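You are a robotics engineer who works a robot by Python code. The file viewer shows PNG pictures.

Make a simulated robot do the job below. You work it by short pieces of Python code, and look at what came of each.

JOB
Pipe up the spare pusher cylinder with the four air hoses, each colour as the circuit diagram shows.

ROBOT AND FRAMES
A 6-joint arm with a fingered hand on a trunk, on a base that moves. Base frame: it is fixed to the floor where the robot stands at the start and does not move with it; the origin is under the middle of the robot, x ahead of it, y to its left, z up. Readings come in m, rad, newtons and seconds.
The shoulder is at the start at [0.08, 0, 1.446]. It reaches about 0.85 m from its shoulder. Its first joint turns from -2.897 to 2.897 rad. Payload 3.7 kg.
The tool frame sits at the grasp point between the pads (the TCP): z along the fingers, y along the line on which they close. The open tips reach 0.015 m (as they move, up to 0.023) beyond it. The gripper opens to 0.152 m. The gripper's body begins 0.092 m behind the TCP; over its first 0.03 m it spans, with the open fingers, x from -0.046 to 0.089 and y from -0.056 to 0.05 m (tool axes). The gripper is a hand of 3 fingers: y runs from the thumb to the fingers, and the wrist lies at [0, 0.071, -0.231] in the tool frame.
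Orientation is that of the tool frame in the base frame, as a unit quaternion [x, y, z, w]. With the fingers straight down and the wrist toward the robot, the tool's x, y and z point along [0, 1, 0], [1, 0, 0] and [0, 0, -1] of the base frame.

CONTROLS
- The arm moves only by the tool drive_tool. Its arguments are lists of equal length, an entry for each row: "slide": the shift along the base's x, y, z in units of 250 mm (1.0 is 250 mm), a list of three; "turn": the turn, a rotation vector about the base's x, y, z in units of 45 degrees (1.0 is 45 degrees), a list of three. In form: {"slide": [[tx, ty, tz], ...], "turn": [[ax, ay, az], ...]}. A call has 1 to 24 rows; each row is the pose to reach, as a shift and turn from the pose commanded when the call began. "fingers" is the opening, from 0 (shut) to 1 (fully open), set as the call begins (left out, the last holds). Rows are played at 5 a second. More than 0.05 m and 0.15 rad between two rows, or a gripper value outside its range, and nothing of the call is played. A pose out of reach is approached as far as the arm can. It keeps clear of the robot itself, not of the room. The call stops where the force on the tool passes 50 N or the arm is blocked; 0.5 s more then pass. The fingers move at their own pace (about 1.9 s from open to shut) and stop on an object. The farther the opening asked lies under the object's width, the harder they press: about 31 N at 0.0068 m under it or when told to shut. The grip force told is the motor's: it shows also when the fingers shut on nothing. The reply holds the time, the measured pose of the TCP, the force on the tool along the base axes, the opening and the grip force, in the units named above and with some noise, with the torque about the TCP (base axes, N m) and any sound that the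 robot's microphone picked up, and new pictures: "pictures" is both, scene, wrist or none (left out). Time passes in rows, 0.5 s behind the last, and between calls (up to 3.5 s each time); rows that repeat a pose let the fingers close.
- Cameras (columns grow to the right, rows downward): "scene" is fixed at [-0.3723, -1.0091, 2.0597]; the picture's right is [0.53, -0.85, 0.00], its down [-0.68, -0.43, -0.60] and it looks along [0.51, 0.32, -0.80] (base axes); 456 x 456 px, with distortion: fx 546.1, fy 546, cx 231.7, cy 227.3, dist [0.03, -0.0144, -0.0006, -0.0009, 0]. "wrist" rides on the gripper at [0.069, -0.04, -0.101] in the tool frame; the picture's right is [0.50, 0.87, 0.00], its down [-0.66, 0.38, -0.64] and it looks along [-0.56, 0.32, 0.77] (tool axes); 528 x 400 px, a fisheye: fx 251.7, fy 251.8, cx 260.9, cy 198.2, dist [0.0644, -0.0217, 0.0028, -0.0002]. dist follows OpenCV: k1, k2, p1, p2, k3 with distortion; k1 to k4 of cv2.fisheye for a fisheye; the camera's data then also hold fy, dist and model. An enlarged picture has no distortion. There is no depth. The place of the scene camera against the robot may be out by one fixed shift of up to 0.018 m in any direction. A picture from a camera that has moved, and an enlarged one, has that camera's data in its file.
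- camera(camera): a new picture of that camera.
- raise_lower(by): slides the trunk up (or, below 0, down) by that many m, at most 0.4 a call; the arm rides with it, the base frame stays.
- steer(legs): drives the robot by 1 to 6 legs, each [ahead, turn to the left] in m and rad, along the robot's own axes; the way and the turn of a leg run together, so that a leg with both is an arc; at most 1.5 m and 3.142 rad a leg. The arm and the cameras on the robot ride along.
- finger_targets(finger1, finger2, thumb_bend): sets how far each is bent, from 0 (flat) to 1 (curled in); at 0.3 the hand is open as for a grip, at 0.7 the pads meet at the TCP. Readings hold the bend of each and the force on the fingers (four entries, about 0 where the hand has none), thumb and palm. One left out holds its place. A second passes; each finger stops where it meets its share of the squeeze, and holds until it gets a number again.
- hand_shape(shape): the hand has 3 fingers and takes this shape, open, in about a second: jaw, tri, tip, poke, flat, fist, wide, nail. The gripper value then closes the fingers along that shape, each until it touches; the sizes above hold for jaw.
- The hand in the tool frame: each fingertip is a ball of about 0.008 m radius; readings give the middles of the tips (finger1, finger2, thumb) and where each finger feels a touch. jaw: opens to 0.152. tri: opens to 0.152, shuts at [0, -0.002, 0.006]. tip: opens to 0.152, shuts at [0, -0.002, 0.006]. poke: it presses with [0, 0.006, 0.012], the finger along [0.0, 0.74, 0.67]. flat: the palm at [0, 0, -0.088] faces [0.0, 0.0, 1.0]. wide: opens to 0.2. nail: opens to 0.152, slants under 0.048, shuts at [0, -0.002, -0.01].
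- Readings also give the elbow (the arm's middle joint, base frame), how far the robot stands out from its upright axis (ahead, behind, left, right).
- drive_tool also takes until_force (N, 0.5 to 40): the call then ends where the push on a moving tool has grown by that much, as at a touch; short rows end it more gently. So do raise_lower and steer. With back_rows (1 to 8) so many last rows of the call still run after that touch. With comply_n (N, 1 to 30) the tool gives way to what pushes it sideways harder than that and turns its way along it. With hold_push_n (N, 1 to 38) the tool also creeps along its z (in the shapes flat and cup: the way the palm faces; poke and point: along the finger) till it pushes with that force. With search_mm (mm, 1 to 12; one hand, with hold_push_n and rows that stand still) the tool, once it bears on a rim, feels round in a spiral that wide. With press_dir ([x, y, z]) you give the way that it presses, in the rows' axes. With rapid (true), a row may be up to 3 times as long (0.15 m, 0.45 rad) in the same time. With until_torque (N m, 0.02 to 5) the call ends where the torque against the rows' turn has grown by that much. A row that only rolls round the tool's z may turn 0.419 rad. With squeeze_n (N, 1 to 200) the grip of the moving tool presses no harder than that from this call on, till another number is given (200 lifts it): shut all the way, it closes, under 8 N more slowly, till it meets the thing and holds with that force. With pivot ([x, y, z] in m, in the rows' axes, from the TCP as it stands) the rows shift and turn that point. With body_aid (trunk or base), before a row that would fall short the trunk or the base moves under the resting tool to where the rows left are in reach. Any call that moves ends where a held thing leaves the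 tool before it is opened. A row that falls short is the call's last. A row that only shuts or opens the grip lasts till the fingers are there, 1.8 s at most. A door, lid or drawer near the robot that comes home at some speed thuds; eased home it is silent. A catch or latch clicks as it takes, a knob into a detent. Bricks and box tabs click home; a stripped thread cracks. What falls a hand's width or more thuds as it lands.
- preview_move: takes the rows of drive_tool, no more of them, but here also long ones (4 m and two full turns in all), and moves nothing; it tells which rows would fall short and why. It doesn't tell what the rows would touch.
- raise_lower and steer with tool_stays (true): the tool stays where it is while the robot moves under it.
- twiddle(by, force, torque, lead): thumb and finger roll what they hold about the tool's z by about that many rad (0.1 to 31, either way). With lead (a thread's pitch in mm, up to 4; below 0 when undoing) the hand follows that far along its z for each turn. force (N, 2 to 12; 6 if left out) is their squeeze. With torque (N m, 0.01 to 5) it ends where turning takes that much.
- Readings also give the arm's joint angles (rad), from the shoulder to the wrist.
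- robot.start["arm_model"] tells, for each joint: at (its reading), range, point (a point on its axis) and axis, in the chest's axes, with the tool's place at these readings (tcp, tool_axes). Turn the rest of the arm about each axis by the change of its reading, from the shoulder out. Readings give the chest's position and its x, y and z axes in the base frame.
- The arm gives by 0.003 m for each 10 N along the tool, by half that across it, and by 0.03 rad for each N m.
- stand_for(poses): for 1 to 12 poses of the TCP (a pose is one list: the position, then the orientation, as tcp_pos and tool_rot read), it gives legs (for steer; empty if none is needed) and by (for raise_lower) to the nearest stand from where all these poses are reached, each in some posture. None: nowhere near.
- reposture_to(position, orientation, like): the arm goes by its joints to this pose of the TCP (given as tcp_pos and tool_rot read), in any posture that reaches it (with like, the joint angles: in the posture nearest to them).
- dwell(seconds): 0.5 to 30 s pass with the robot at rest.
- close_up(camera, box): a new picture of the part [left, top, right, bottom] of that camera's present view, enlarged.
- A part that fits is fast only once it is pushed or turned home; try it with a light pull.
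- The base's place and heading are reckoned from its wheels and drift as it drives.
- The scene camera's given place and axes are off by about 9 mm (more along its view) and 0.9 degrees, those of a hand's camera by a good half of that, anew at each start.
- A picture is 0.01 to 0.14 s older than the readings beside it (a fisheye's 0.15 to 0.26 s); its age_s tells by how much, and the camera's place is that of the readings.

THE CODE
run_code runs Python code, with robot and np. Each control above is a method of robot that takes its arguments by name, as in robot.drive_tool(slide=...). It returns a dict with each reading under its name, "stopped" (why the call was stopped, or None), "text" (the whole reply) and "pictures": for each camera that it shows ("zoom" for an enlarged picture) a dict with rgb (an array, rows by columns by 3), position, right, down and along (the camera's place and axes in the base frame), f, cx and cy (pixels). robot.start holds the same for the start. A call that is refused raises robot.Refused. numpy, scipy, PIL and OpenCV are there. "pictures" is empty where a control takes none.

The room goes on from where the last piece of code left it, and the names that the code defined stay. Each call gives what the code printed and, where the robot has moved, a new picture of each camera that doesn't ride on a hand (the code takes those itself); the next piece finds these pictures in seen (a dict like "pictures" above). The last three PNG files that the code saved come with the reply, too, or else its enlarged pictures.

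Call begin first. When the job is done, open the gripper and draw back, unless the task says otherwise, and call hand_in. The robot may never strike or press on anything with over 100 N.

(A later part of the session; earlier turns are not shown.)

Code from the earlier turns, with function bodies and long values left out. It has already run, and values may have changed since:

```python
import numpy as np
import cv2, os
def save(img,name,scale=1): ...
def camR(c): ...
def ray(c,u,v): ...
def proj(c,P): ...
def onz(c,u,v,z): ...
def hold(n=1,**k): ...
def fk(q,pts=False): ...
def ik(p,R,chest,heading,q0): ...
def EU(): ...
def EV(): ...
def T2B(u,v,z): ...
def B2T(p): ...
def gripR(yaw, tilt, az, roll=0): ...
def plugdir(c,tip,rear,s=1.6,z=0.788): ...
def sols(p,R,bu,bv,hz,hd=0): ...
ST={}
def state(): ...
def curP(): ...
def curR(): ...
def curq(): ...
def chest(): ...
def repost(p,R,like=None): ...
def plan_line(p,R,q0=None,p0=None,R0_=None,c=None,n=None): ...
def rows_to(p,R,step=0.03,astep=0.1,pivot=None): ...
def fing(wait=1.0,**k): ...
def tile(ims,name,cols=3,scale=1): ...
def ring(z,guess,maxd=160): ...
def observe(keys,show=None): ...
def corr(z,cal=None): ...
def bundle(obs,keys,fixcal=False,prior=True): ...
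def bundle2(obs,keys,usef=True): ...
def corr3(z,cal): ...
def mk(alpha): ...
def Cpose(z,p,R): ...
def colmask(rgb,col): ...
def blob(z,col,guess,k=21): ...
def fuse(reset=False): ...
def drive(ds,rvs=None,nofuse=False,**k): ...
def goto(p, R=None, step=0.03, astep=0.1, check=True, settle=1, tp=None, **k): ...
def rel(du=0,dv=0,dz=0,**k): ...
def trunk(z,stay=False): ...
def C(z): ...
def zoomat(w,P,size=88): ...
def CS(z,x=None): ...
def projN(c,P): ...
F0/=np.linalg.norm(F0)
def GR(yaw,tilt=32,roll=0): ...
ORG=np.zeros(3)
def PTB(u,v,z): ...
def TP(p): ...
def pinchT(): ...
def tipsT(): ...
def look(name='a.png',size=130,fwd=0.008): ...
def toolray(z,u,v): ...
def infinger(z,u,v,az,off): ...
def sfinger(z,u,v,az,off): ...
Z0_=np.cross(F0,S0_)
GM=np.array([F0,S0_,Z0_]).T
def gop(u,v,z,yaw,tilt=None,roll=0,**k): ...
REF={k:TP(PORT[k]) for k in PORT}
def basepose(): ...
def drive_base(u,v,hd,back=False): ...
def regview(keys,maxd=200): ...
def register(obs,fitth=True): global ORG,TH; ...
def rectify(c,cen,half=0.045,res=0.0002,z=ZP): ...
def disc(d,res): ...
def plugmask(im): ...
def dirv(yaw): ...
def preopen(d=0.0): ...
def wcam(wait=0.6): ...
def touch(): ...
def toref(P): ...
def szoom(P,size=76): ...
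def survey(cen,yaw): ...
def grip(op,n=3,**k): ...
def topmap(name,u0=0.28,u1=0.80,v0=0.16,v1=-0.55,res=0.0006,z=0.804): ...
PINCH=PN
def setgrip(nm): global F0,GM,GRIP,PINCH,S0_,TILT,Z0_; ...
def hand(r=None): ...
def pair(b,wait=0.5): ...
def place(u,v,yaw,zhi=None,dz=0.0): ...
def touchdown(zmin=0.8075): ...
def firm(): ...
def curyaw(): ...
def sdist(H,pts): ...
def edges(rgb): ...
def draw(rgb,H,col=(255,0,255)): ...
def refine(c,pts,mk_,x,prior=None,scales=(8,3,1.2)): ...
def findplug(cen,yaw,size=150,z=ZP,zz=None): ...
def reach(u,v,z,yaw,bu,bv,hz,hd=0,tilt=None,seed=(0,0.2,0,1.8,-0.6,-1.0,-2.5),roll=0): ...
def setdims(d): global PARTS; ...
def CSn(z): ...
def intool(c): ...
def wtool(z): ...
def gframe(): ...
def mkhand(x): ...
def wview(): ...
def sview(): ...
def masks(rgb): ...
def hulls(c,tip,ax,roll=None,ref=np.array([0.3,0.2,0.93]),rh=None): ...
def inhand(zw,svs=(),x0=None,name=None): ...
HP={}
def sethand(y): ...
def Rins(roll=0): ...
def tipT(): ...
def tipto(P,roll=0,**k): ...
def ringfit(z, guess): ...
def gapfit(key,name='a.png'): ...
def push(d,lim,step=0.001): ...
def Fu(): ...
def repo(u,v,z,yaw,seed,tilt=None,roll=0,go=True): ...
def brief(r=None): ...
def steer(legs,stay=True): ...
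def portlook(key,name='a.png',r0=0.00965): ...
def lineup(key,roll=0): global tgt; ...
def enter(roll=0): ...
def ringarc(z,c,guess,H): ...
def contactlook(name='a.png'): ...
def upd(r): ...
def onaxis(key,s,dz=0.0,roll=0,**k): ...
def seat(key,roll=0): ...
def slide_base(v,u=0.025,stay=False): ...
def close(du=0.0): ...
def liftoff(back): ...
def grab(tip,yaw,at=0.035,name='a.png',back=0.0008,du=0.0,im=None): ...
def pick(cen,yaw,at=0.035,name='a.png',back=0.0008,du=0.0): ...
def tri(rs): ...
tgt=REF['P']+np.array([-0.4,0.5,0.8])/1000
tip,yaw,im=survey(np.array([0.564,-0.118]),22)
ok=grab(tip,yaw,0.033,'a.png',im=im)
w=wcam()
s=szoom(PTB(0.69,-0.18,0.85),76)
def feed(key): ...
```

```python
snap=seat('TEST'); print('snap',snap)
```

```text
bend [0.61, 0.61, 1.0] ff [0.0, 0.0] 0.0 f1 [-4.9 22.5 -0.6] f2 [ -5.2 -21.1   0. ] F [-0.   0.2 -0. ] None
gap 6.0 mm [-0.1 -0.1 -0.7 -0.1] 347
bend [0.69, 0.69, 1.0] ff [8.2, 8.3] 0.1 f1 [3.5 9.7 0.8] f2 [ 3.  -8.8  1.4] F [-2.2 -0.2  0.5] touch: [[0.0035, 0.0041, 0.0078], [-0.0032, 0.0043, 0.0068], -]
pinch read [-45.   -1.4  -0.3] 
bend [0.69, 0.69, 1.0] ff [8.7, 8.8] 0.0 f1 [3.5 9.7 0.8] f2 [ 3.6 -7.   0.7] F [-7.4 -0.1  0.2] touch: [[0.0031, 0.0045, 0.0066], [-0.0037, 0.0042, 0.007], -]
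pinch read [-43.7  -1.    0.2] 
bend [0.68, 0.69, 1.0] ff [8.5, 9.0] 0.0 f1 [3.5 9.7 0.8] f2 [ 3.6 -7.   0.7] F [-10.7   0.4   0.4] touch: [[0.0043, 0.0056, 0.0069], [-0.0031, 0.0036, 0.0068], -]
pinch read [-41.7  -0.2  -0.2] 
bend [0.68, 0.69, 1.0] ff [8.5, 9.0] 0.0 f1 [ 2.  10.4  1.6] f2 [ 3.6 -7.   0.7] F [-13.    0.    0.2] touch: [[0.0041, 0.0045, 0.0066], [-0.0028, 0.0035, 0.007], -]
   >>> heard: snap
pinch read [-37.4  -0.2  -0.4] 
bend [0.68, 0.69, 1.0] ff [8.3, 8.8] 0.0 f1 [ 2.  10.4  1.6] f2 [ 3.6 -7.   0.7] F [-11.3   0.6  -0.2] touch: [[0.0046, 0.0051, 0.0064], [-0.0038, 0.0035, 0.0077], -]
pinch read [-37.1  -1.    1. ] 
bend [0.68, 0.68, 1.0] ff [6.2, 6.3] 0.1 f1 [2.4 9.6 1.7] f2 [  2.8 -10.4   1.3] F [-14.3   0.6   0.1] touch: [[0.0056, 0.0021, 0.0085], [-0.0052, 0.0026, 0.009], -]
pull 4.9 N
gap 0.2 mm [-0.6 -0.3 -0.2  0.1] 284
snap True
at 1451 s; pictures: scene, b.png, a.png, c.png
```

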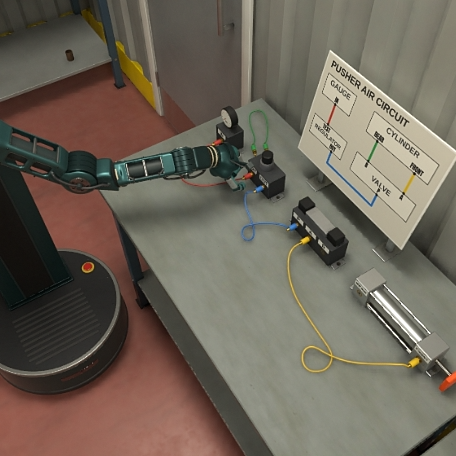

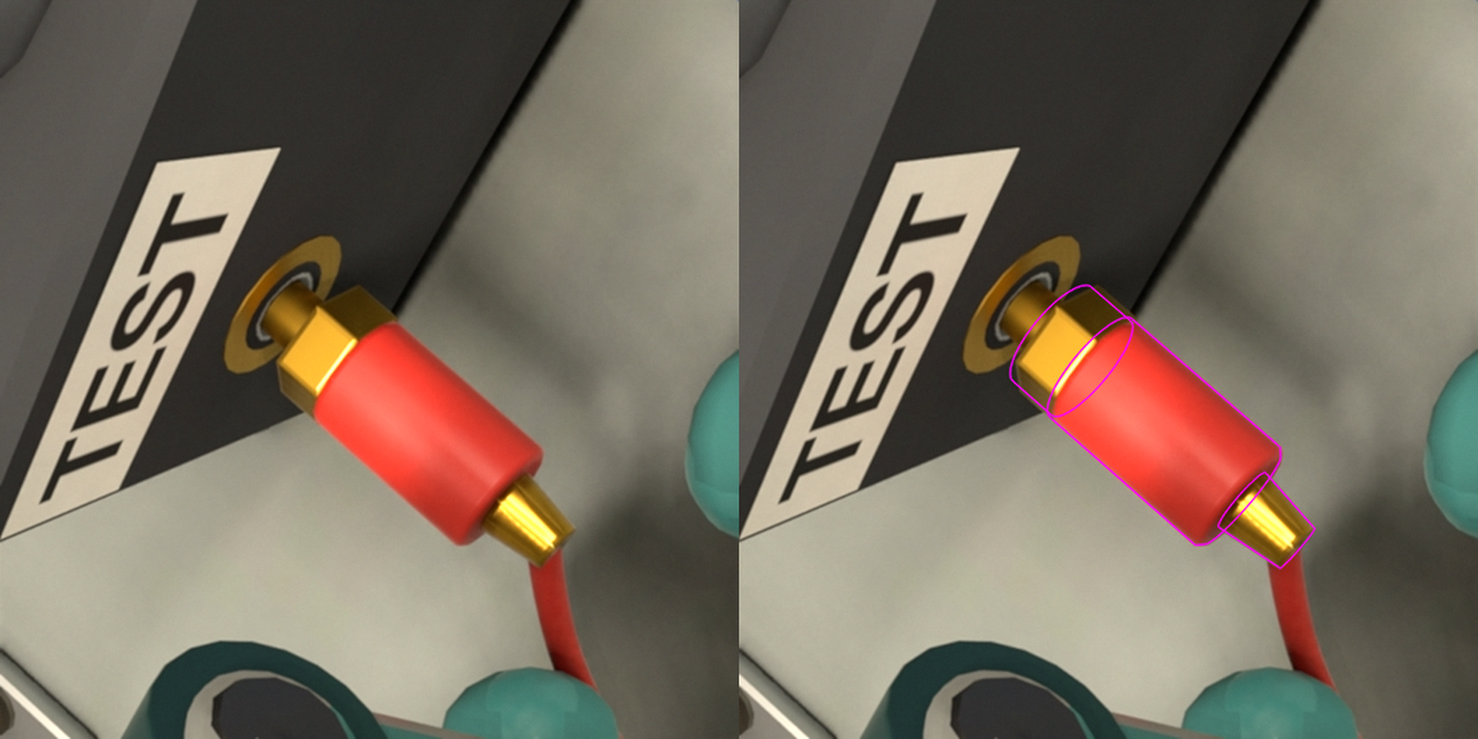

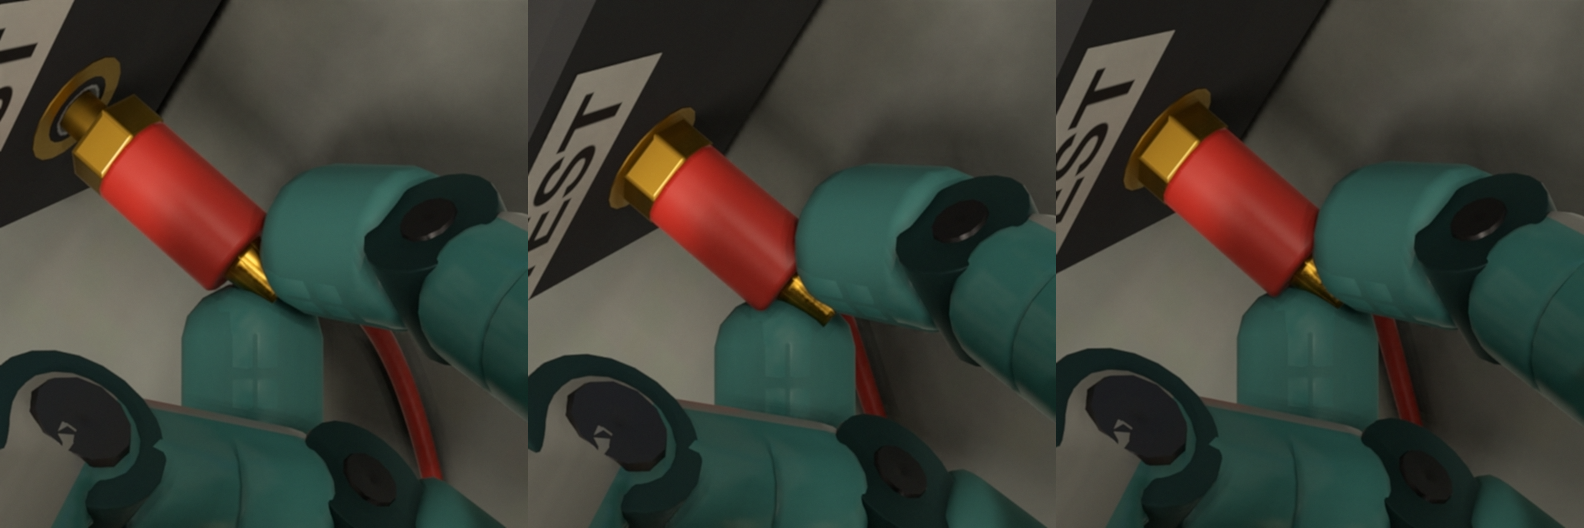

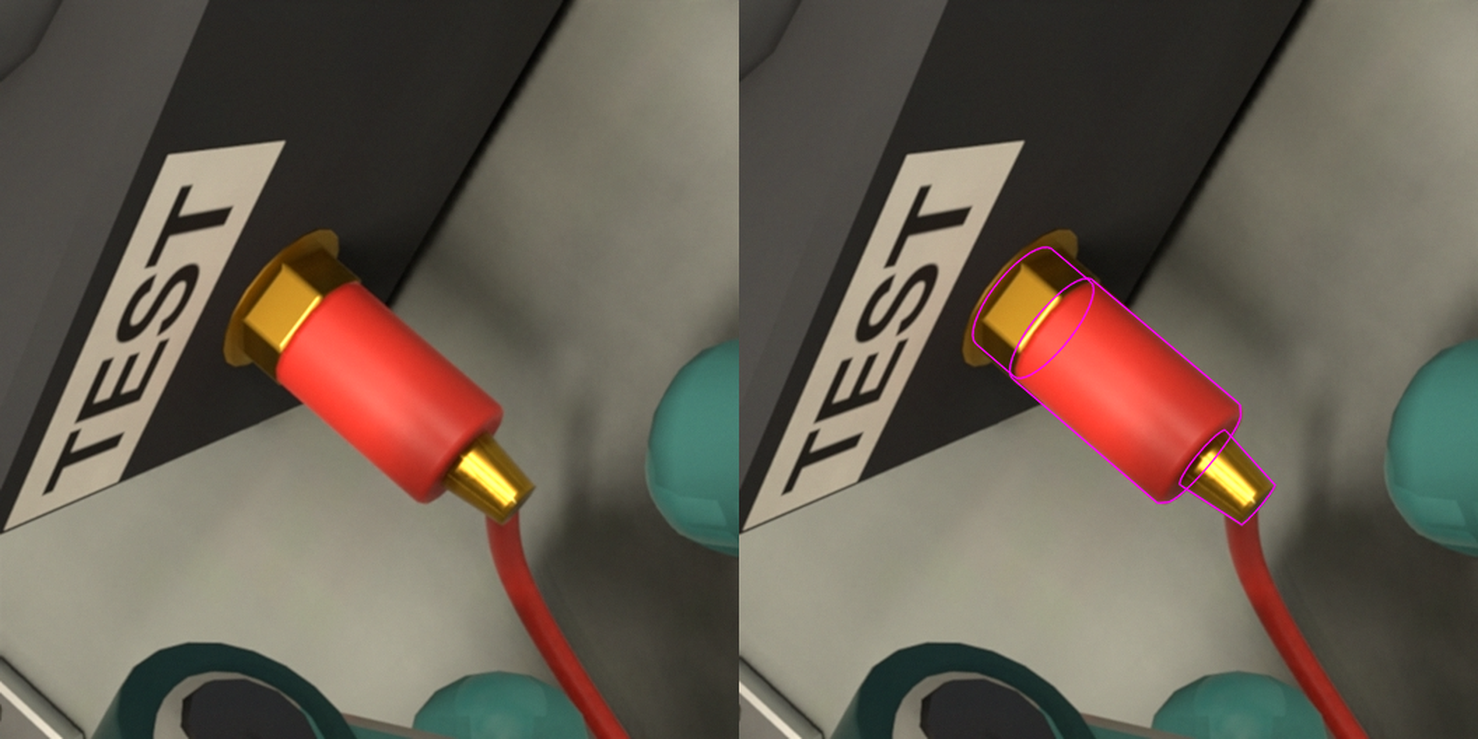

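```python
rel(dz=0.04,du=-0.015,step=0.01); gop(0.60,-0.12,1.0,5,step=0.015); brief()
print(GM, F0, Z0_)
V=[]
gop(0.66,-0.08,1.04,5,step=0.015); w=wcam(); V.append(w); z1=zoomat(w,PTB(0.80,-0.03,0.86),200)
gop(0.66,0.04,1.06,15,step=0.015); w2=wcam(); V.append(w2); z2=zoomat(w2,PTB(0.80,-0.03,0.86),200)
tile([w['rgb'],w2['rgb']],'a.png',2,1.4); tile([z1['rgb'],z2['rgb']],'b.png',2,1.4); brief()
```

```text
t 1454.5 pinch [ 0.5998 -0.1198  1.    ] F [-0.1 -0.1 -0.1] q [-1.115, 0.688, 0.0, 1.735, 0.532, -1.293, 2.777] stop None chestz 1.2425
[[ 0.  1.  0.]
 [-1.  0.  0.]
 [ 0. -0.  1.]] [ 0. -1.  0.] [0. 0. 1.]
t 1459.9 pinch [0.66   0.0399 1.0601] F [0.2 0.2 0.1] q [-1.431, 0.86, 0.0, 1.634, 0.389, -1.321, 2.894] stop None chestz 1.2425
at 1460 s; pictures: scene, a.png, b.png
```

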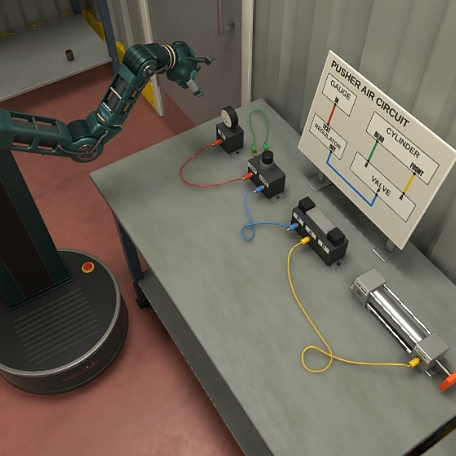

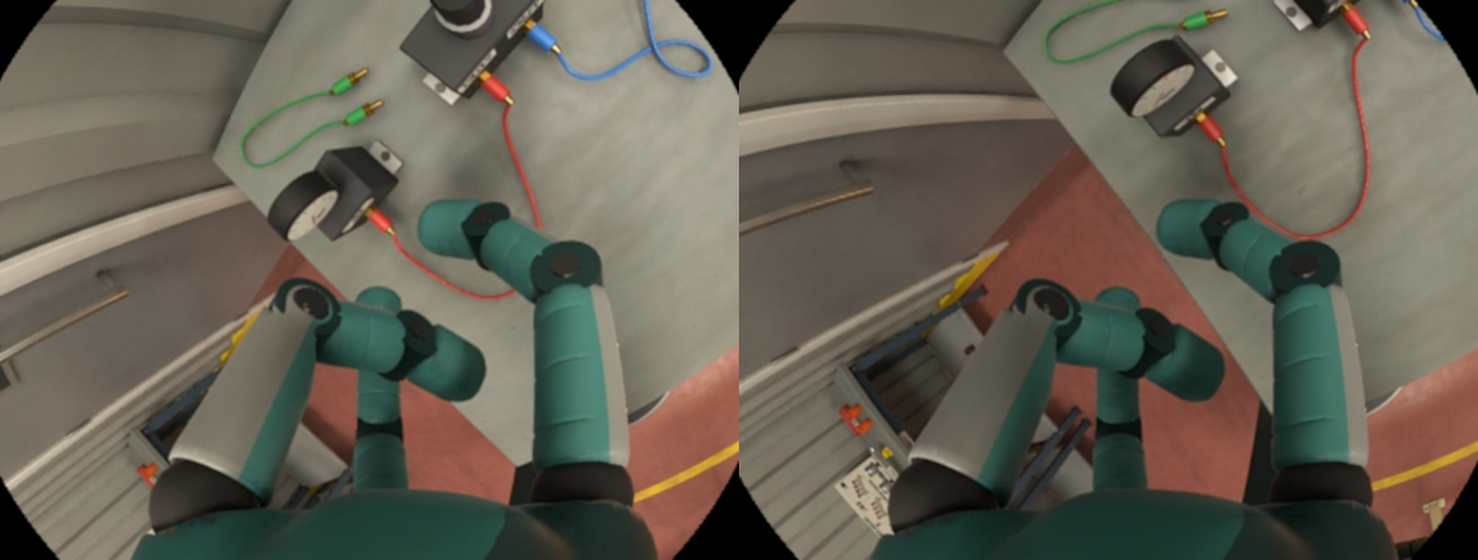

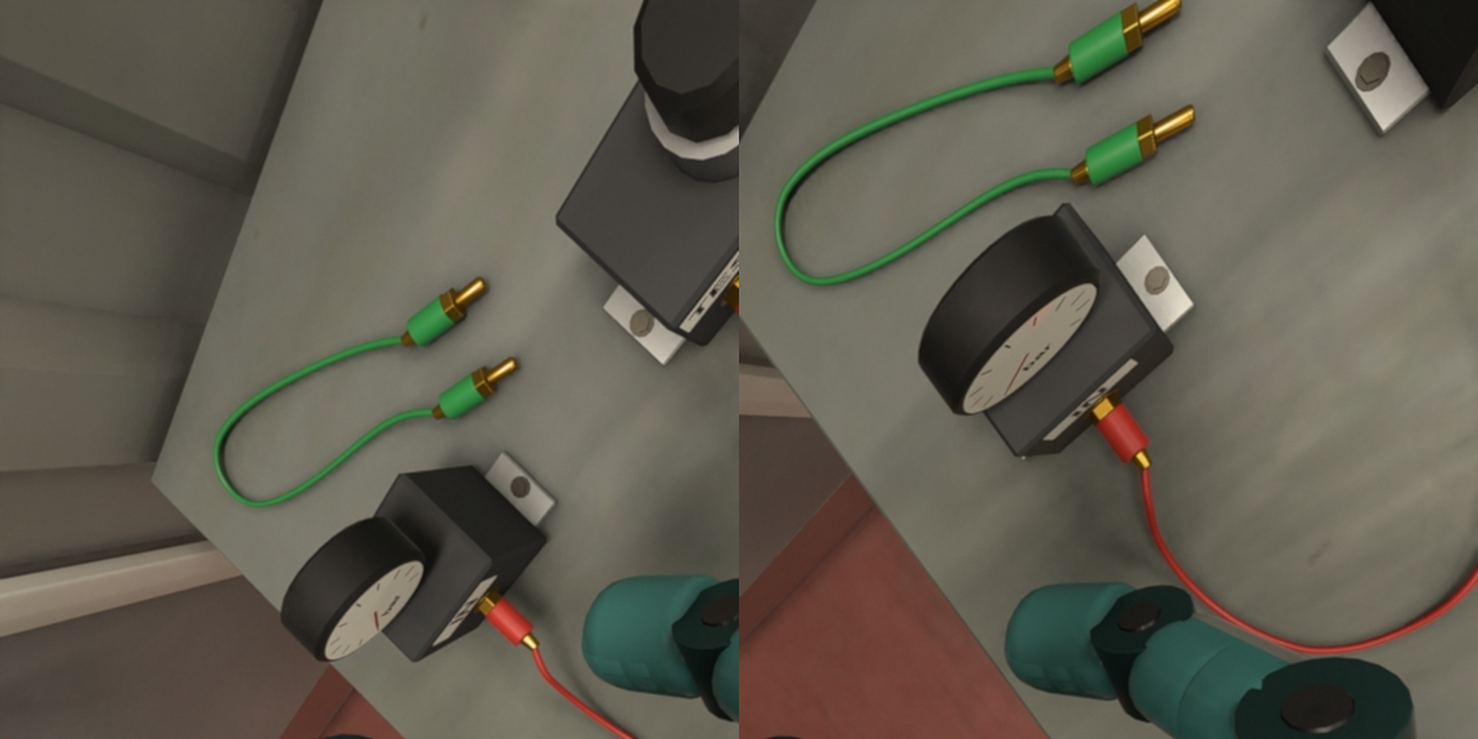

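```python
def box_edges(u0,u1,v0,v1,z0,z1):
    P=lambda a,b,c:[(u0,u1)[a],(v0,v1)[b],(z0,z1)[c]]; E=[]
    for a in (0,1):
        for b in (0,1):
            E+= [[P(a,b,0),P(a,b,1)],[P(a,0,b),P(a,1,b)],[P(0,a,b),P(1,a,b)]]
    return [np.linspace(e[0],e[1],12) for e in E]
def circ(c,r,ax):
    t=np.linspace(0,2*np.pi,40); a,b=[i for i in range(3) if i!=ax]; P=np.tile(np.array(c,float),(40,1)); P[:,a]+=r*np.cos(t); P[:,b]+=r*np.sin(t); return P
def overlay(cam,L,scene=False,gain=1.4):
    im=np.clip(cam['rgb']*gain,0,255).astype(np.uint8).copy(); c=CS(cam) if scene else C(cam)
    for l in L:
        q=np.array([proj(c,toref(PTB(*p)) if scene else PTB(*p)) for p in l])
        cv2.polylines(im,[np.round(np.clip(q,-3000,3000)).astype(np.int32)],False,(255,0,255),1,cv2.LINE_AA)
    return im
def pix(cam,x,y,s=1.0): return ray(C(cam),x/s,y/s)
# dial centre, block corners by two views
for nm,a,b in [('dial c',(381,611),(1029-739,353)),('blk back right top',(400,474),(1067-739,204)),('blk front left top',(413,660),(1014-739,454)),('blk fr right top',(488,555),(1158-739,343))]:
    print(nm,TP(tri([pix(z1,*a,1.4),pix(z2,*b,1.4)])))
for g in ((0.807,-0.052),(0.843,-0.065)):
    t,y,im=findplug(g,-115,zz=z1)
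L=box_edges(0.724,0.784,-0.018,0.037,0.80,0.875)+[circ((0.742,0.0096,0.917),0.033,0),circ((0.767,0.0096,0.917),0.033,0)]+box_edges(0.724,0.784,-0.245,-0.135,0.80,0.875)+[circ((0.754,-0.19,0.935),0.017,2)]
sz=szoom(PTB(0.8,-0.05,0.87),110)
tile([overlay(z1,L),overlay(z2,L),overlay(sz,L,True)],'a.png',3,1.0)
```

```text
dial c [0.742  0.0126 0.9148]
blk back right top [ 0.7824 -0.0219  0.8761]
blk front left top [0.7269 0.0477 0.8724]
blk fr right top [ 0.7252 -0.0209  0.8706]
plug tip [791.3 -76.3] yaw -114.3 score 2073 inliers 136
plug tip [826.  -92.1] yaw -114.5 score 2157 inliers 140
at 1460 s; pictures: a.png
```

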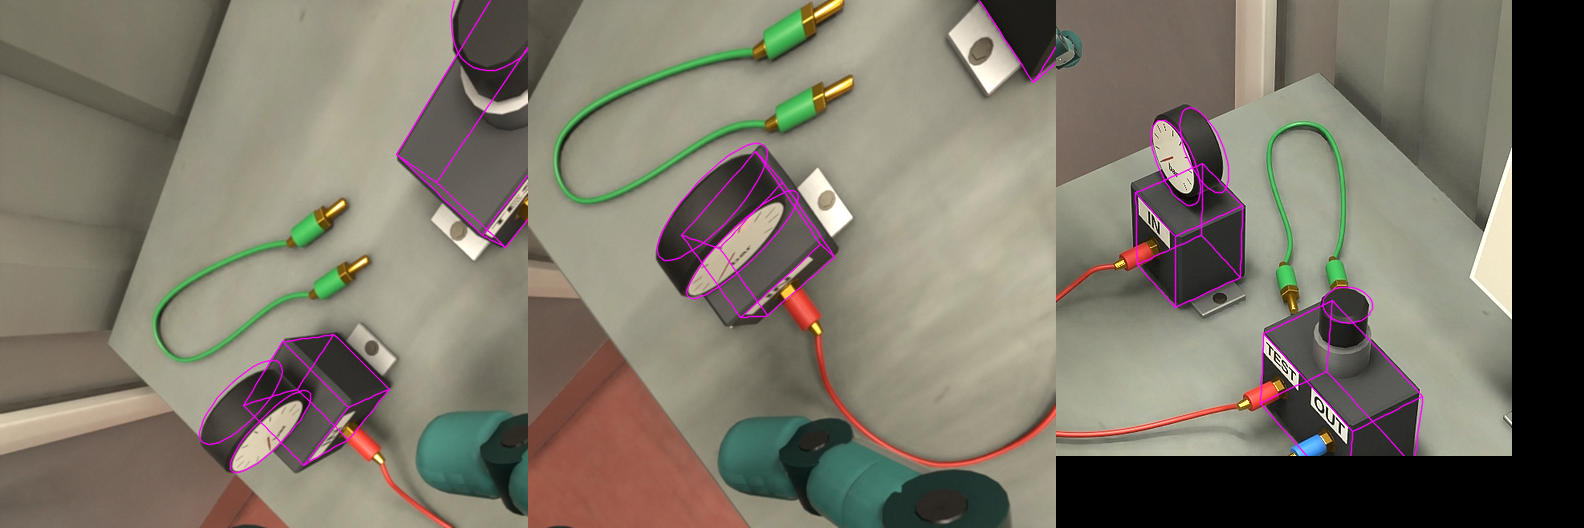

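```python
print({k:v for k,v in ST.items() if k not in ('pictures','text','fingertips')})
seedN=(-1.0,0.5,0,1.6,-0.8,-1.0,-2.0)
for (su,sv,hd) in [(0.58,0.47,0),(0.556,0.413,-45),(0.50,0.39,-90),(0.606,0.413,-45)]:
  for hz in (1.22,1.30):
    sd=(np.radians(hd+45),0.5,0,1.6,-0.8,-1.0,-2.0)
    print(su,sv,hd,hz,reach(0.8405,-0.06,0.812,-114.5,su,sv,hz,hd,tilt=10,seed=sd),'|',reach(0.85,-0.035,0.86,-114.5,su,sv,hz,hd,tilt=10,seed=sd))
  print('   high',reach(0.80,-0.06,1.30,-110,su,sv,1.479,hd,tilt=10,seed=sd))
```

```text
{'stopped': None, 'time': 1459.9, 'tcp_pos': [0.6362, -0.2129, 1.0697], 'tool_rot': [-0.65, 0.715, -0.192, 0.173], 'ft_force': [-0.2, -0.1, 0.5], 'mean force': [0.25, 0.17, 0.08], 'ft_torque': [0.0, -0.02, -0.04], 'opening': 0.0383, 'gripper_force': 0.1, 'shape': 'fingers', 'bend': [0.61, 0.61, 1.0], 'finger forces': [0.0, 0.1, 0.0, 0.1, 0.0, 0.0], 'joint angles': [-1.431, 0.86, 0.0, 1.634, 0.389, -1.321, 2.894], 'elbow': [0.2999, -0.1061, 1.0443], 'trunk travel left (down, up)': [-0.602, 0.238], 'robot x, y, heading': [0.0776, 0.1024, -1.931], 'stands out': [0.268, 0.268, 0.651, 0.304], 'chest position': [0.0782, 0.1017, 1.2425], 'chest axes': [[-0.3524, -0.9358, 0.0], [0.9358, -0.3524, -0.0002], [0.0002, -0.0001, 1.0]], "joints allow a turn about the tool's z of": [0.0, -1.571], 'touch': [[0.0033, 0.0043, 0.0078], [-0.0039, 0.0053, 0.0081], None], 'stopped in row 15': "the force on the tool changed by as much as was asked; the commanded pose now lies on the row's line, as far along as the tool got", 'stopped in row 7': 'the held thing left the tool; the commanded pose is now the measured one', 'stopped in row 4': "the force on the tool changed by as much as was asked; the commanded pose now lies on the row's line, as far along as the tool got", 'stopped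 in row 2': 'the held thing left the tool; the commanded pose is now the measured one', 'stopped in row 16': "the force on the tool changed by as much as was asked; the commanded pose now lies on the row's line, as far along as the tool got", 'stopped in row 6': "the force on the tool changed by as much as was asked; the commanded pose now lies on the row's line, as far along as the tool got", 'stopped in row 9': "the force on the tool changed by as much as was asked; the commanded pose now lies on the row's line, as far along as the tool got", 'stopped in row 5': 'the held thing left the tool; the commanded pose is now the measured one', 'stopped in row 8': "the force on the tool changed by as much as was asked; the commanded pose now lies on the row's line, as far along as the tool got", 'heard': 'snap', 'stopped in row 1': 'the held thing left the tool; the commanded pose is now the measured one', 'stopped in row 12': "the force on the tool changed by as much as was asked; the commanded pose now lies on the row's line, as far along as the tool got", 'out of reach, approached as far as the arm can': 'row 1'}
0.58 0.47 0 1.22 [ 1.1   0.65  1.3  -0.66 -1.37 -2.3 ] e=0.000 el=0.97 | [ 1.06  0.65  1.5  -0.67 -1.54 -2.39] e=0.000 el=0.97
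0.58 0.47 0 1.3 [ 1.1   0.62  1.06 -0.72 -1.15 -2.12] e=0.000 el=1.04 | [ 1.06  0.57  1.33 -0.69 -1.35 -2.24] e=0.000 el=1.03
   high [ 1.19  0.97  1.62 -0.56 -1.83 -2.78] e=0.000 el=1.32
0.556 0.413 -45 1.22 [ 0.09  0.45  1.67 -0.76 -1.62 -2.26] e=0.000 el=0.93 | [ 0.03  0.48  1.81 -0.81 -1.78 -2.36] e=0.000 el=0.93
0.556 0.413 -45 1.3 [ 0.09  0.38  1.46 -0.77 -1.43 -2.07] e=0.000 el=1.00 | [ 0.03  0.38  1.65 -0.79 -1.6  -2.17] e=0.000 el=1.00
   high [ 0.15  0.82  2.   -0.83 -2.01 -2.86] e=0.015 el=1.27
0.5 0.39 -90 1.22 [-0.95  0.59  1.41 -0.86 -1.7  -2.02] e=0.000 el=0.96 | [-1.    0.63  1.53 -0.91 -1.84 -2.12] e=0.000 el=0.97
0.5 0.39 -90 1.3 [-0.95  0.55  1.18 -0.85 -1.52 -1.82] e=0.000 el=1.03 | [-1.    0.55  1.36 -0.87 -1.68 -1.92] e=0.000 el=1.03
   high [-0.91  0.89  1.8  -0.99 -2.01 -2.67] e=0.014 el=1.29
0.606 0.413 -45 1.22 [ 0.19  0.37  1.81 -0.72 -1.61 -2.36] e=0.000 el=0.91 | [ 0.13  0.41  1.95 -0.76 -1.78 -2.45] e=0.000 el=0.92
0.606 0.413 -45 1.3 [ 0.19  0.29  1.6  -0.73 -1.4  -2.18] e=0.000 el=0.98 | [ 0.13  0.29  1.8  -0.74 -1.58 -2.26] e=0.000 el=0.98
   high [ 0.25  0.77  2.11 -0.79 -2.01 -2.94] e=0.022 el=1.26
at 1460 s; pictures: none, as the robot has not moved
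```

```python
gop(0.56,-0.05,1.08,15,step=0.02); trunk(1.36); brief()
seedN=(-1.0,0.6,0,1.8,-0.8,-1.4,-2.5)
repo(0.45,-0.27,1.20,-75,seedN,go=False)
```

```text
t 1463.9 pinch [ 0.5609 -0.0489  1.1984] F [0.2 0.2 0.1] q [-1.169, 0.78, 0.0, 1.979, 0.618, -1.613, 2.908] stop None chestz 1.3592
q [-1.16  0.81  0.    1.91 -0.82 -1.64 -2.82] joint path u 0.451 0.616 v -0.274 -0.049 z 1.206 1.359
at 1464 s; pictures: scene
```

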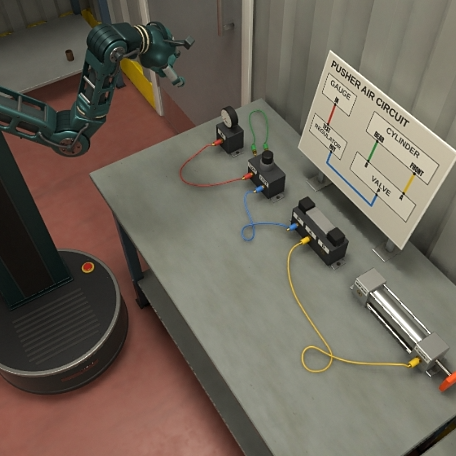

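```python
repo(0.45,-0.27,1.20,-75,seedN)
gop(0.36,-0.36,1.18,-112,tilt=20,step=0.025); brief()
slide_base(0.475,0.03)
steer([[0,0-basepose()[2]]],stay=True)
```

```text
q [-1.16  0.81  0.    1.91 -0.82 -1.64 -2.82] joint path u 0.451 0.616 v -0.274 -0.049 z 1.206 1.359
t 1470.8 pinch [ 0.4501 -0.2701  1.1998] F [0.2 0.2 0.1] q [-1.159, 0.808, 0.0, 1.911, -0.82, -1.639, -2.819] stop None chestz 1.3592
t 1472.8 pinch [ 0.3599 -0.3599  1.1801] F [0.2 0.2 0.1] q [-0.918, 0.955, 0.0, 1.557, -1.045, -1.838, -2.51] stop None chestz 1.3592
t 1475.6 pinch [ 0.3608 -0.0411  1.1806] F [0.2 0.2 0.1] q [-0.92, 0.953, 0.0, 1.557, -1.045, -1.838, -2.512] stop None chestz 1.3591
base [  0.036   0.466 -90.408]
t 1489.0 pinch [ 0.3582 -0.0409  1.1799] F [0.2 0.2 0.1] q [0.895, 0.951, 0.0, 1.566, -0.871, -1.73, -2.595] stop None chestz 1.3591
base [ 0.033  0.465 -0.511]
at 1489 s; pictures: scene
```

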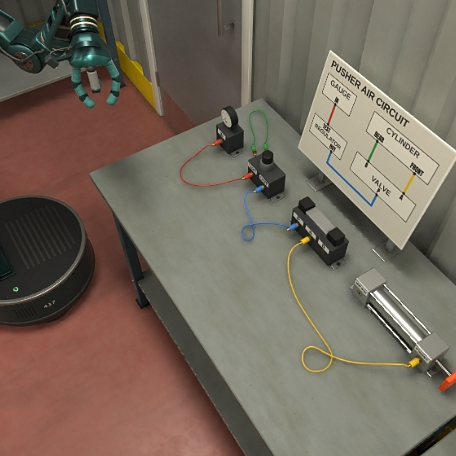

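```python
gop(0.24,-0.04,1.16,-112,tilt=20,step=0.025)
w=wcam()
L=[np.linspace((0.32,0.14,0.8),(0.97,0.14,0.8),30),np.linspace((0.32,0.14,0.8),(0.32,-1.0,0.8),30)]
bu,bv,h=basepose()
Lb=[circ((bu,bv,0.0),0.268,2),circ((0.50,0.47,0.0),0.268,2),np.linspace((1.0,0.14,0),(1.0,1.2,0),20)]
s=robot.camera(camera='scene')['pictures']['scene']
z=robot.close_up(camera='scene',box=[0,60,280,340])['pictures']['zoom']
tile([overlay(w,L+Lb,gain=1.0),overlay(z,L+Lb,True,1.2)],'a.png',2,1.5)
```

```text
at 1491 s; pictures: scene, a.png
```

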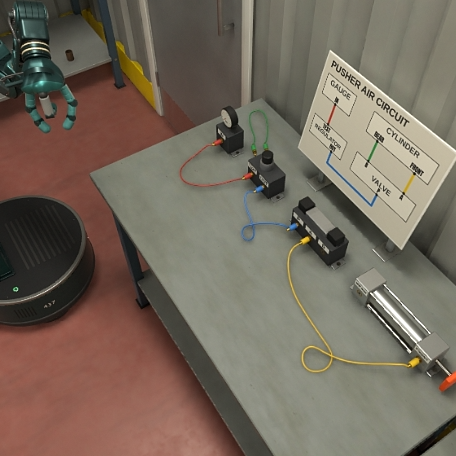

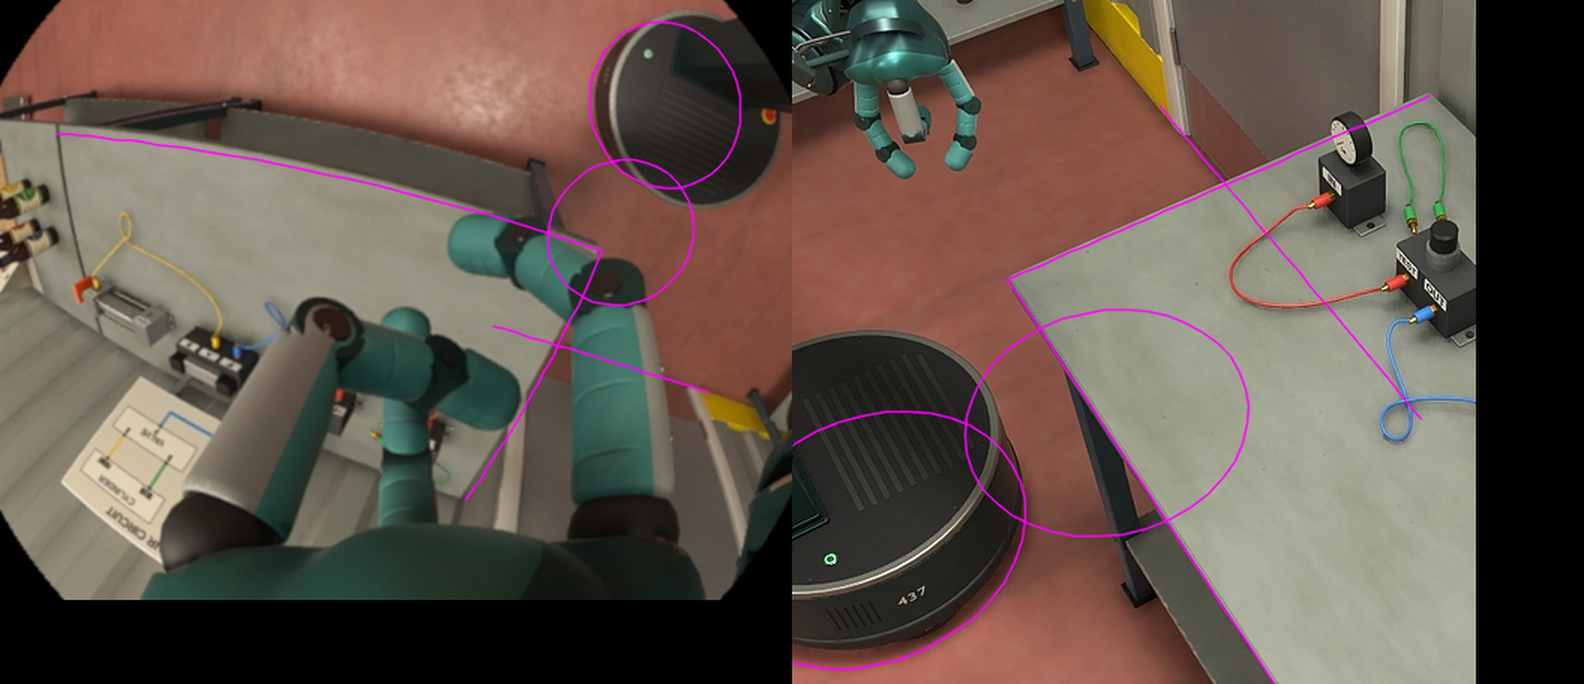

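```python
steer([[0.46,0]],stay=False)
gop(0.74,-0.05,1.12,-114,tilt=10,step=0.02); brief()
w=wcam()
L=[np.linspace((0.32,0.14,0.8),(0.97,0.14,0.8),30),np.linspace((0.32,0.14,0.8),(0.32,-1.0,0.8),30),np.linspace((0.97,0.14,0.8),(0.97,-1.0,0.8),30)]
LG=box_edges(0.724,0.784,-0.021,0.045,0.80,0.875)+[circ((0.742,0.0115,0.915),0.033,0),circ((0.766,0.0115,0.915),0.033,0)]+box_edges(0.724,0.784,-0.245,-0.135,0.80,0.875)+[circ((0.754,-0.19,0.935),0.017,2)]
tile([w['rgb'],overlay(w,L+LG,gain=1.0)],'a.png',2,1.5)
```

```text
t 1494.1 pinch [ 0.6811 -0.042   1.161 ] F [ 0.3  0.2 -0.1] q [1.117, 0.787, 0.0, 1.892, -0.707, -1.758, -2.796] stop None chestz 1.36
base [ 0.472  0.465 -0.053]
t 1495.5 pinch [ 0.7407 -0.0492  1.1201] F [ 0.3  0.2 -0.1] q [1.059, 0.859, 0.0, 1.588, -0.677, -1.766, -2.597] stop None chestz 1.3599
at 1496 s; pictures: scene, a.png
```

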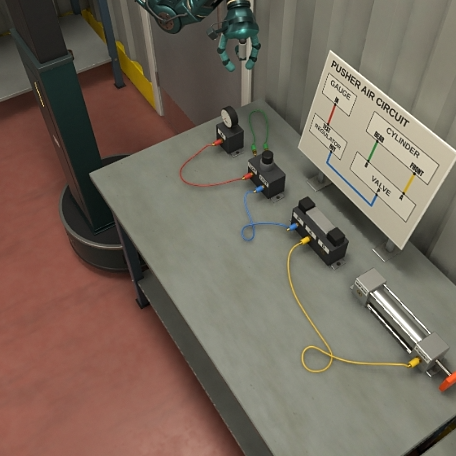

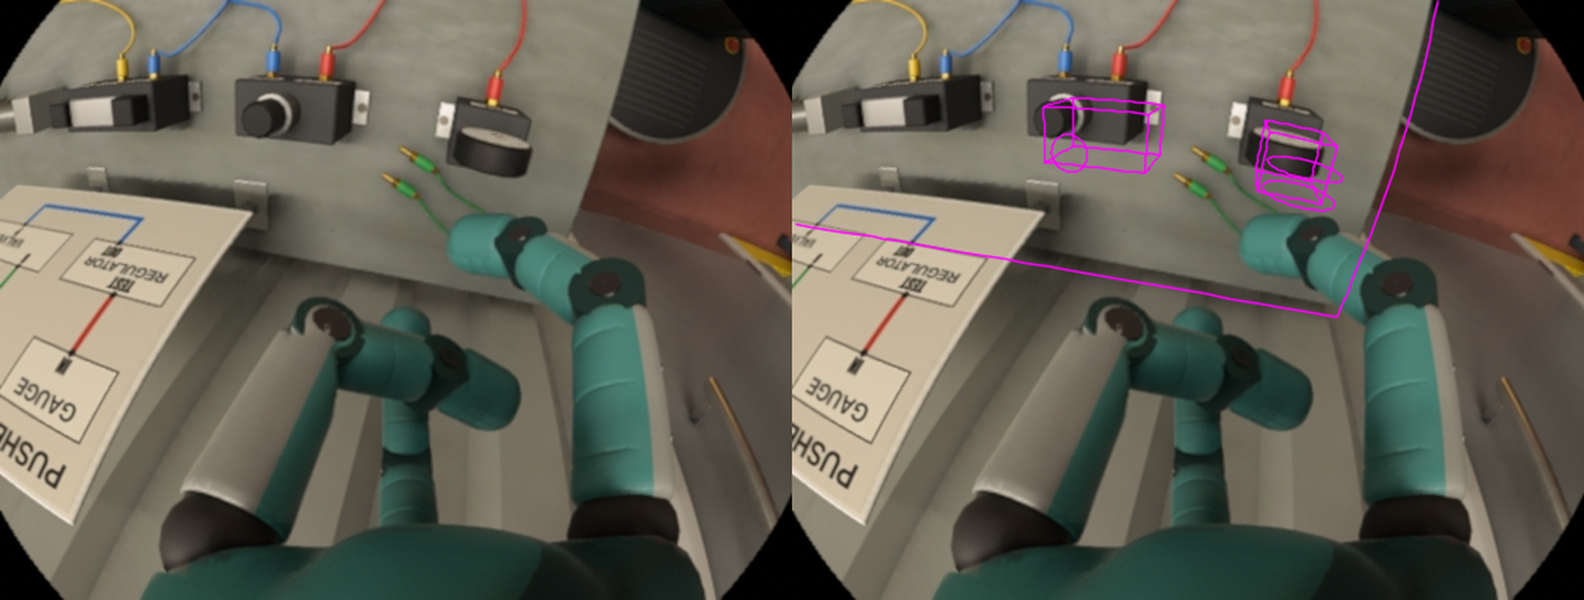

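```python
for k in ('IN','TEST','OUT','P','A'): REF['b'+k]=REF[k]+[-0.0175,0,0]
obs=[('b'+k,pix(w,x,y,1.5)) for k,(x,y) in dict(IN=(494,85),TEST=(327,63),OUT=(273,61),P=(154,65),A=(122,67)).items()]
register(obs)
trunk(1.28); brief()
w=wcam(); z=zoomat(w,PTB(0.78,-0.07,0.84),230)
for g in ((0.802,-0.053),(0.837,-0.068)): t,y,im=findplug(g,-115,zz=z)
tile([overlay(w,L+LG,gain=1.0),overlay(z,LG,gain=1.2)],'a.png',2,1.5)
```

```text
registered [-0.0274 -0.0173 -0.0081] res [('bIN', 2.2), ('bTEST', 0.3), ('bOUT', 0.7), ('bP', 2.7), ('bA', 1.9)] base [0.493 0.481 0.41 ]
t 1497.6 pinch [ 0.7693 -0.0312  1.0416] F [-0.1 -0.  -0.1] q [1.059, 0.862, 0.0, 1.588, -0.677, -1.77, -2.599] stop None chestz 1.2798
plug tip [795.3 -79.3] yaw -115.5 score 2016 inliers 115
plug tip [830.2 -95.3] yaw -115.6 score 2116 inliers 116
at 1498 s; pictures: scene, a.png
```

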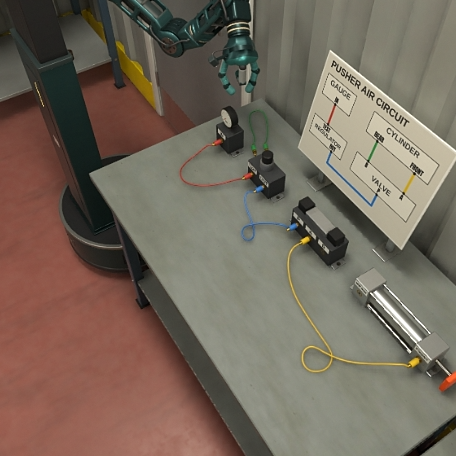

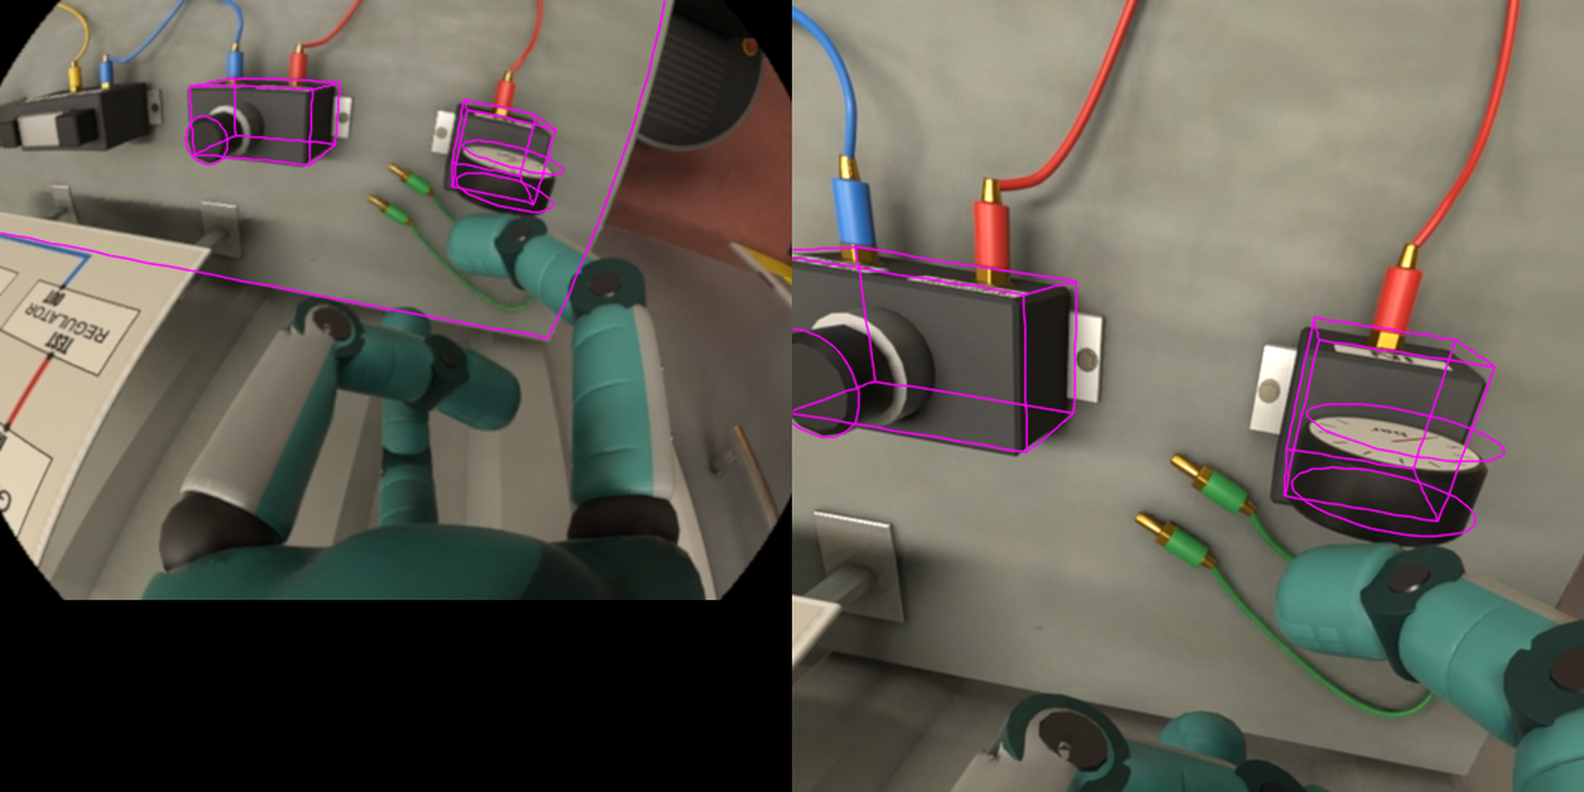

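```python
ORG=ORG+T2B(0.004,-0.003,0)
# finger-1 knuckle from the wrist picture, in tool coordinates
cw=wtool(w)
n=np.array([0.5,-0.866,0.0])
for nm,(x,y) in dict(knuckle=(606,286),distal=(518,237),base=(622,520)).items():
    o,d=ray(cw,x/1.5,y/1.5); t=(0.011-o@n)/(d@n); P=o+d*t-0.011*n
    R=GR(-114.5,8); Pw=PTB(0.8405,-0.06,0.811)+R@(P-PINCH); print(nm,(P*1000).round(1),TP(Pw).round(3))
print('camera',TP(PTB(0.8405,-0.06,0.811)+GR(-114.5,8)@(np.array([0.069,-0.04,-0.101])-PINCH)).round(3))
print('wrist',TP(PTB(0.8405,-0.06,0.811)+GR(-114.5,8)@(np.array([0,0.071,-0.231])-PINCH)).round(3))
TILT=8
gop(0.842,-0.056,1.0,-114.5,step=0.012,until_force=4); pair(0.63)
gop(0.843,-0.055,0.89,-114.5,step=0.005,until_force=3); brief()
w=wcam(); s=szoom(PTB(0.81,-0.04,0.92),100)
tip,yaw,im=findplug((0.837,-0.068),-114.5)
tile([overlay(w,LG,gain=1.0),s['rgb'],im],'a.png',3,1.0)
```

```text
knuckle [ 46.3  26.7 -43. ] [ 0.809 -0.018  0.857]
distal [ 34.8  20.1 -12.7] [ 0.815 -0.032  0.828]
base [ 33.4  19.3 -90. ] [ 0.82  -0.024  0.905]
camera [ 0.764 -0.061  0.924]
wrist [0.88  0.027 1.037]
t 1508.6 pinch [ 0.8428 -0.0553  0.8904] F [-0.2  0.3 -0.3] q [0.974, 0.874, 0.0, 0.935, -0.703, -1.358, -2.128] stop None chestz 1.2798
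plug tip [826.4 -93.7] yaw -115.2 score 2249 inliers 336
at 1510 s; pictures: scene, a.png
```

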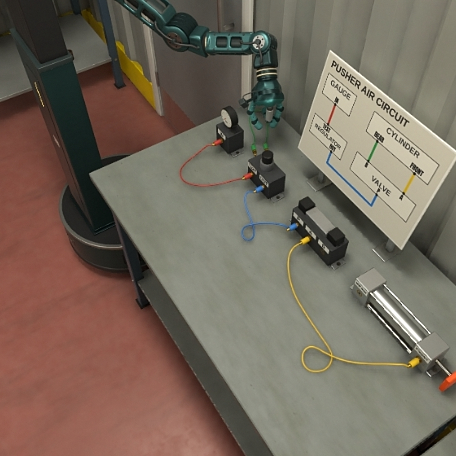

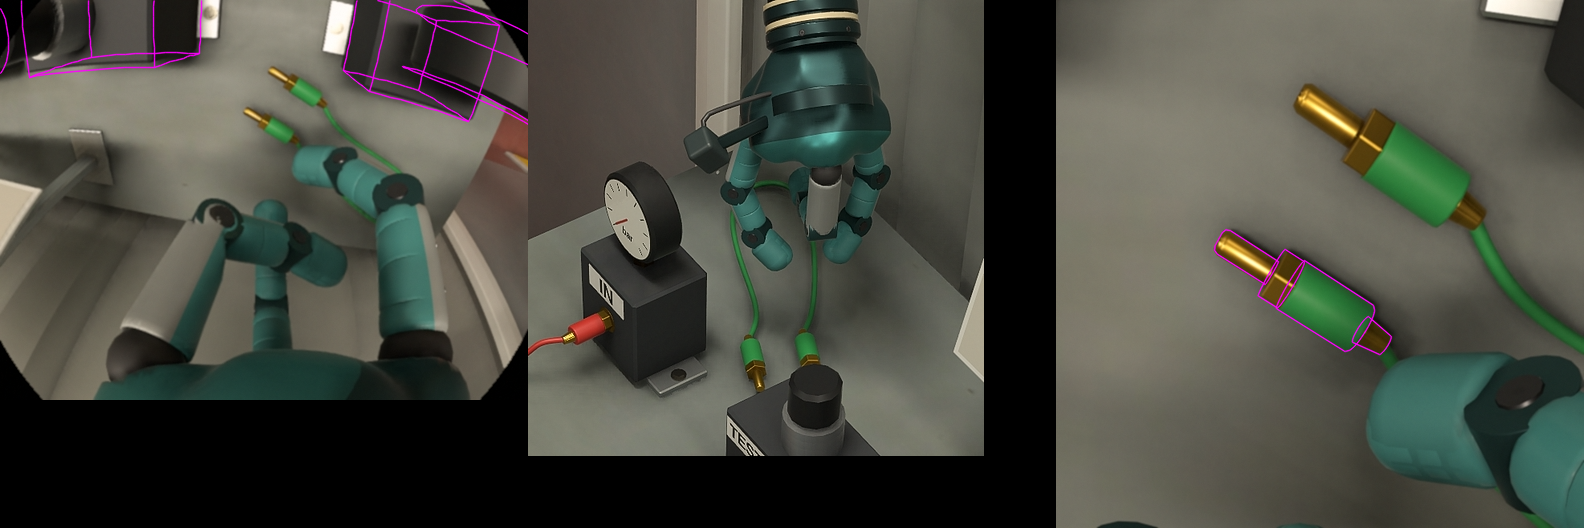

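```python
gop(0.844,-0.054,0.848,-115,step=0.004,until_force=3); brief()
tip,yaw,im=findplug(tip-dirv(yaw)*0.026,yaw)
s=szoom(PTB(0.80,-0.04,0.89),76); save(s['rgb'],'b.png',1.4)
ok=grab(tip,yaw,0.034,'a.png',back=0.0012,im=im); brief()
```

```text
t 1512.6 pinch [ 0.844  -0.054   0.8482] F [0.1 0.2 0. ] q [0.965, 0.862, 0.0, 0.803, -0.744, -1.255, -2.012] stop None chestz 1.2798
plug tip [826.1 -94.1] yaw -115.2 score 2229 inliers 293
bend [0.63, 0.63, 0.99] ff [0.1, 2.4] 0.0 f1 [-3.1 19.2  0.3] f2 [ -2.5 -19.4  -1. ] F [-0.8  0.6  2.3] touch: [-, [-0.0153, 0.0147, 0.0149], -]
down at [ 0.8404 -0.0634  0.81  ]
bend [0.63, 0.64, 1.0] ff [0.0, 0.1] 0.0 f1 [-3.1 19.2  0.3] f2 [ -3.1 -18.1  -0.8] F [ 0.2 -0.4  1.5] None
bend [0.66, 0.66, 1.0] ff [1.2, 1.3] 0.0 f1 [ 0.6 13.8 -0.2] f2 [ -0.1 -13.   -0.5] F [-0.1  0.2  0.2] touch: [[0.0067, 0.0077, 0.0078], [-0.0058, 0.0086, 0.0079], -]
bend [0.65, 0.66, 1.0] ff [3.7, 3.6] 0.1 f1 [-0.3 14.   1.2] f2 [  1.5 -11.6   2.7] F [0.4 0.5 2.5] touch: [[0.0077, 0.0082, 0.0101], [-0.0059, 0.0086, 0.0095], -]
bend [0.65, 0.66, 1.0] ff [2.8, 2.8] 0.0 f1 [-0.5 14.6  1.7] f2 [  1.5 -11.6   2.7] F [ 0.3 -0.1 -0.2] touch: [[0.0084, 0.0081, 0.0097], [-0.0057, 0.0078, 0.0107], -]
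held True
t 1531.5 pinch [ 0.8404 -0.0634  0.8192] F [ 0.1 -0.1 -0.1] q [0.981, 0.941, 0.0, 0.522, -0.799, -1.107, -1.866] stop None chestz 1.2798
at 1531 s; pictures: scene, b.png, a.png
```

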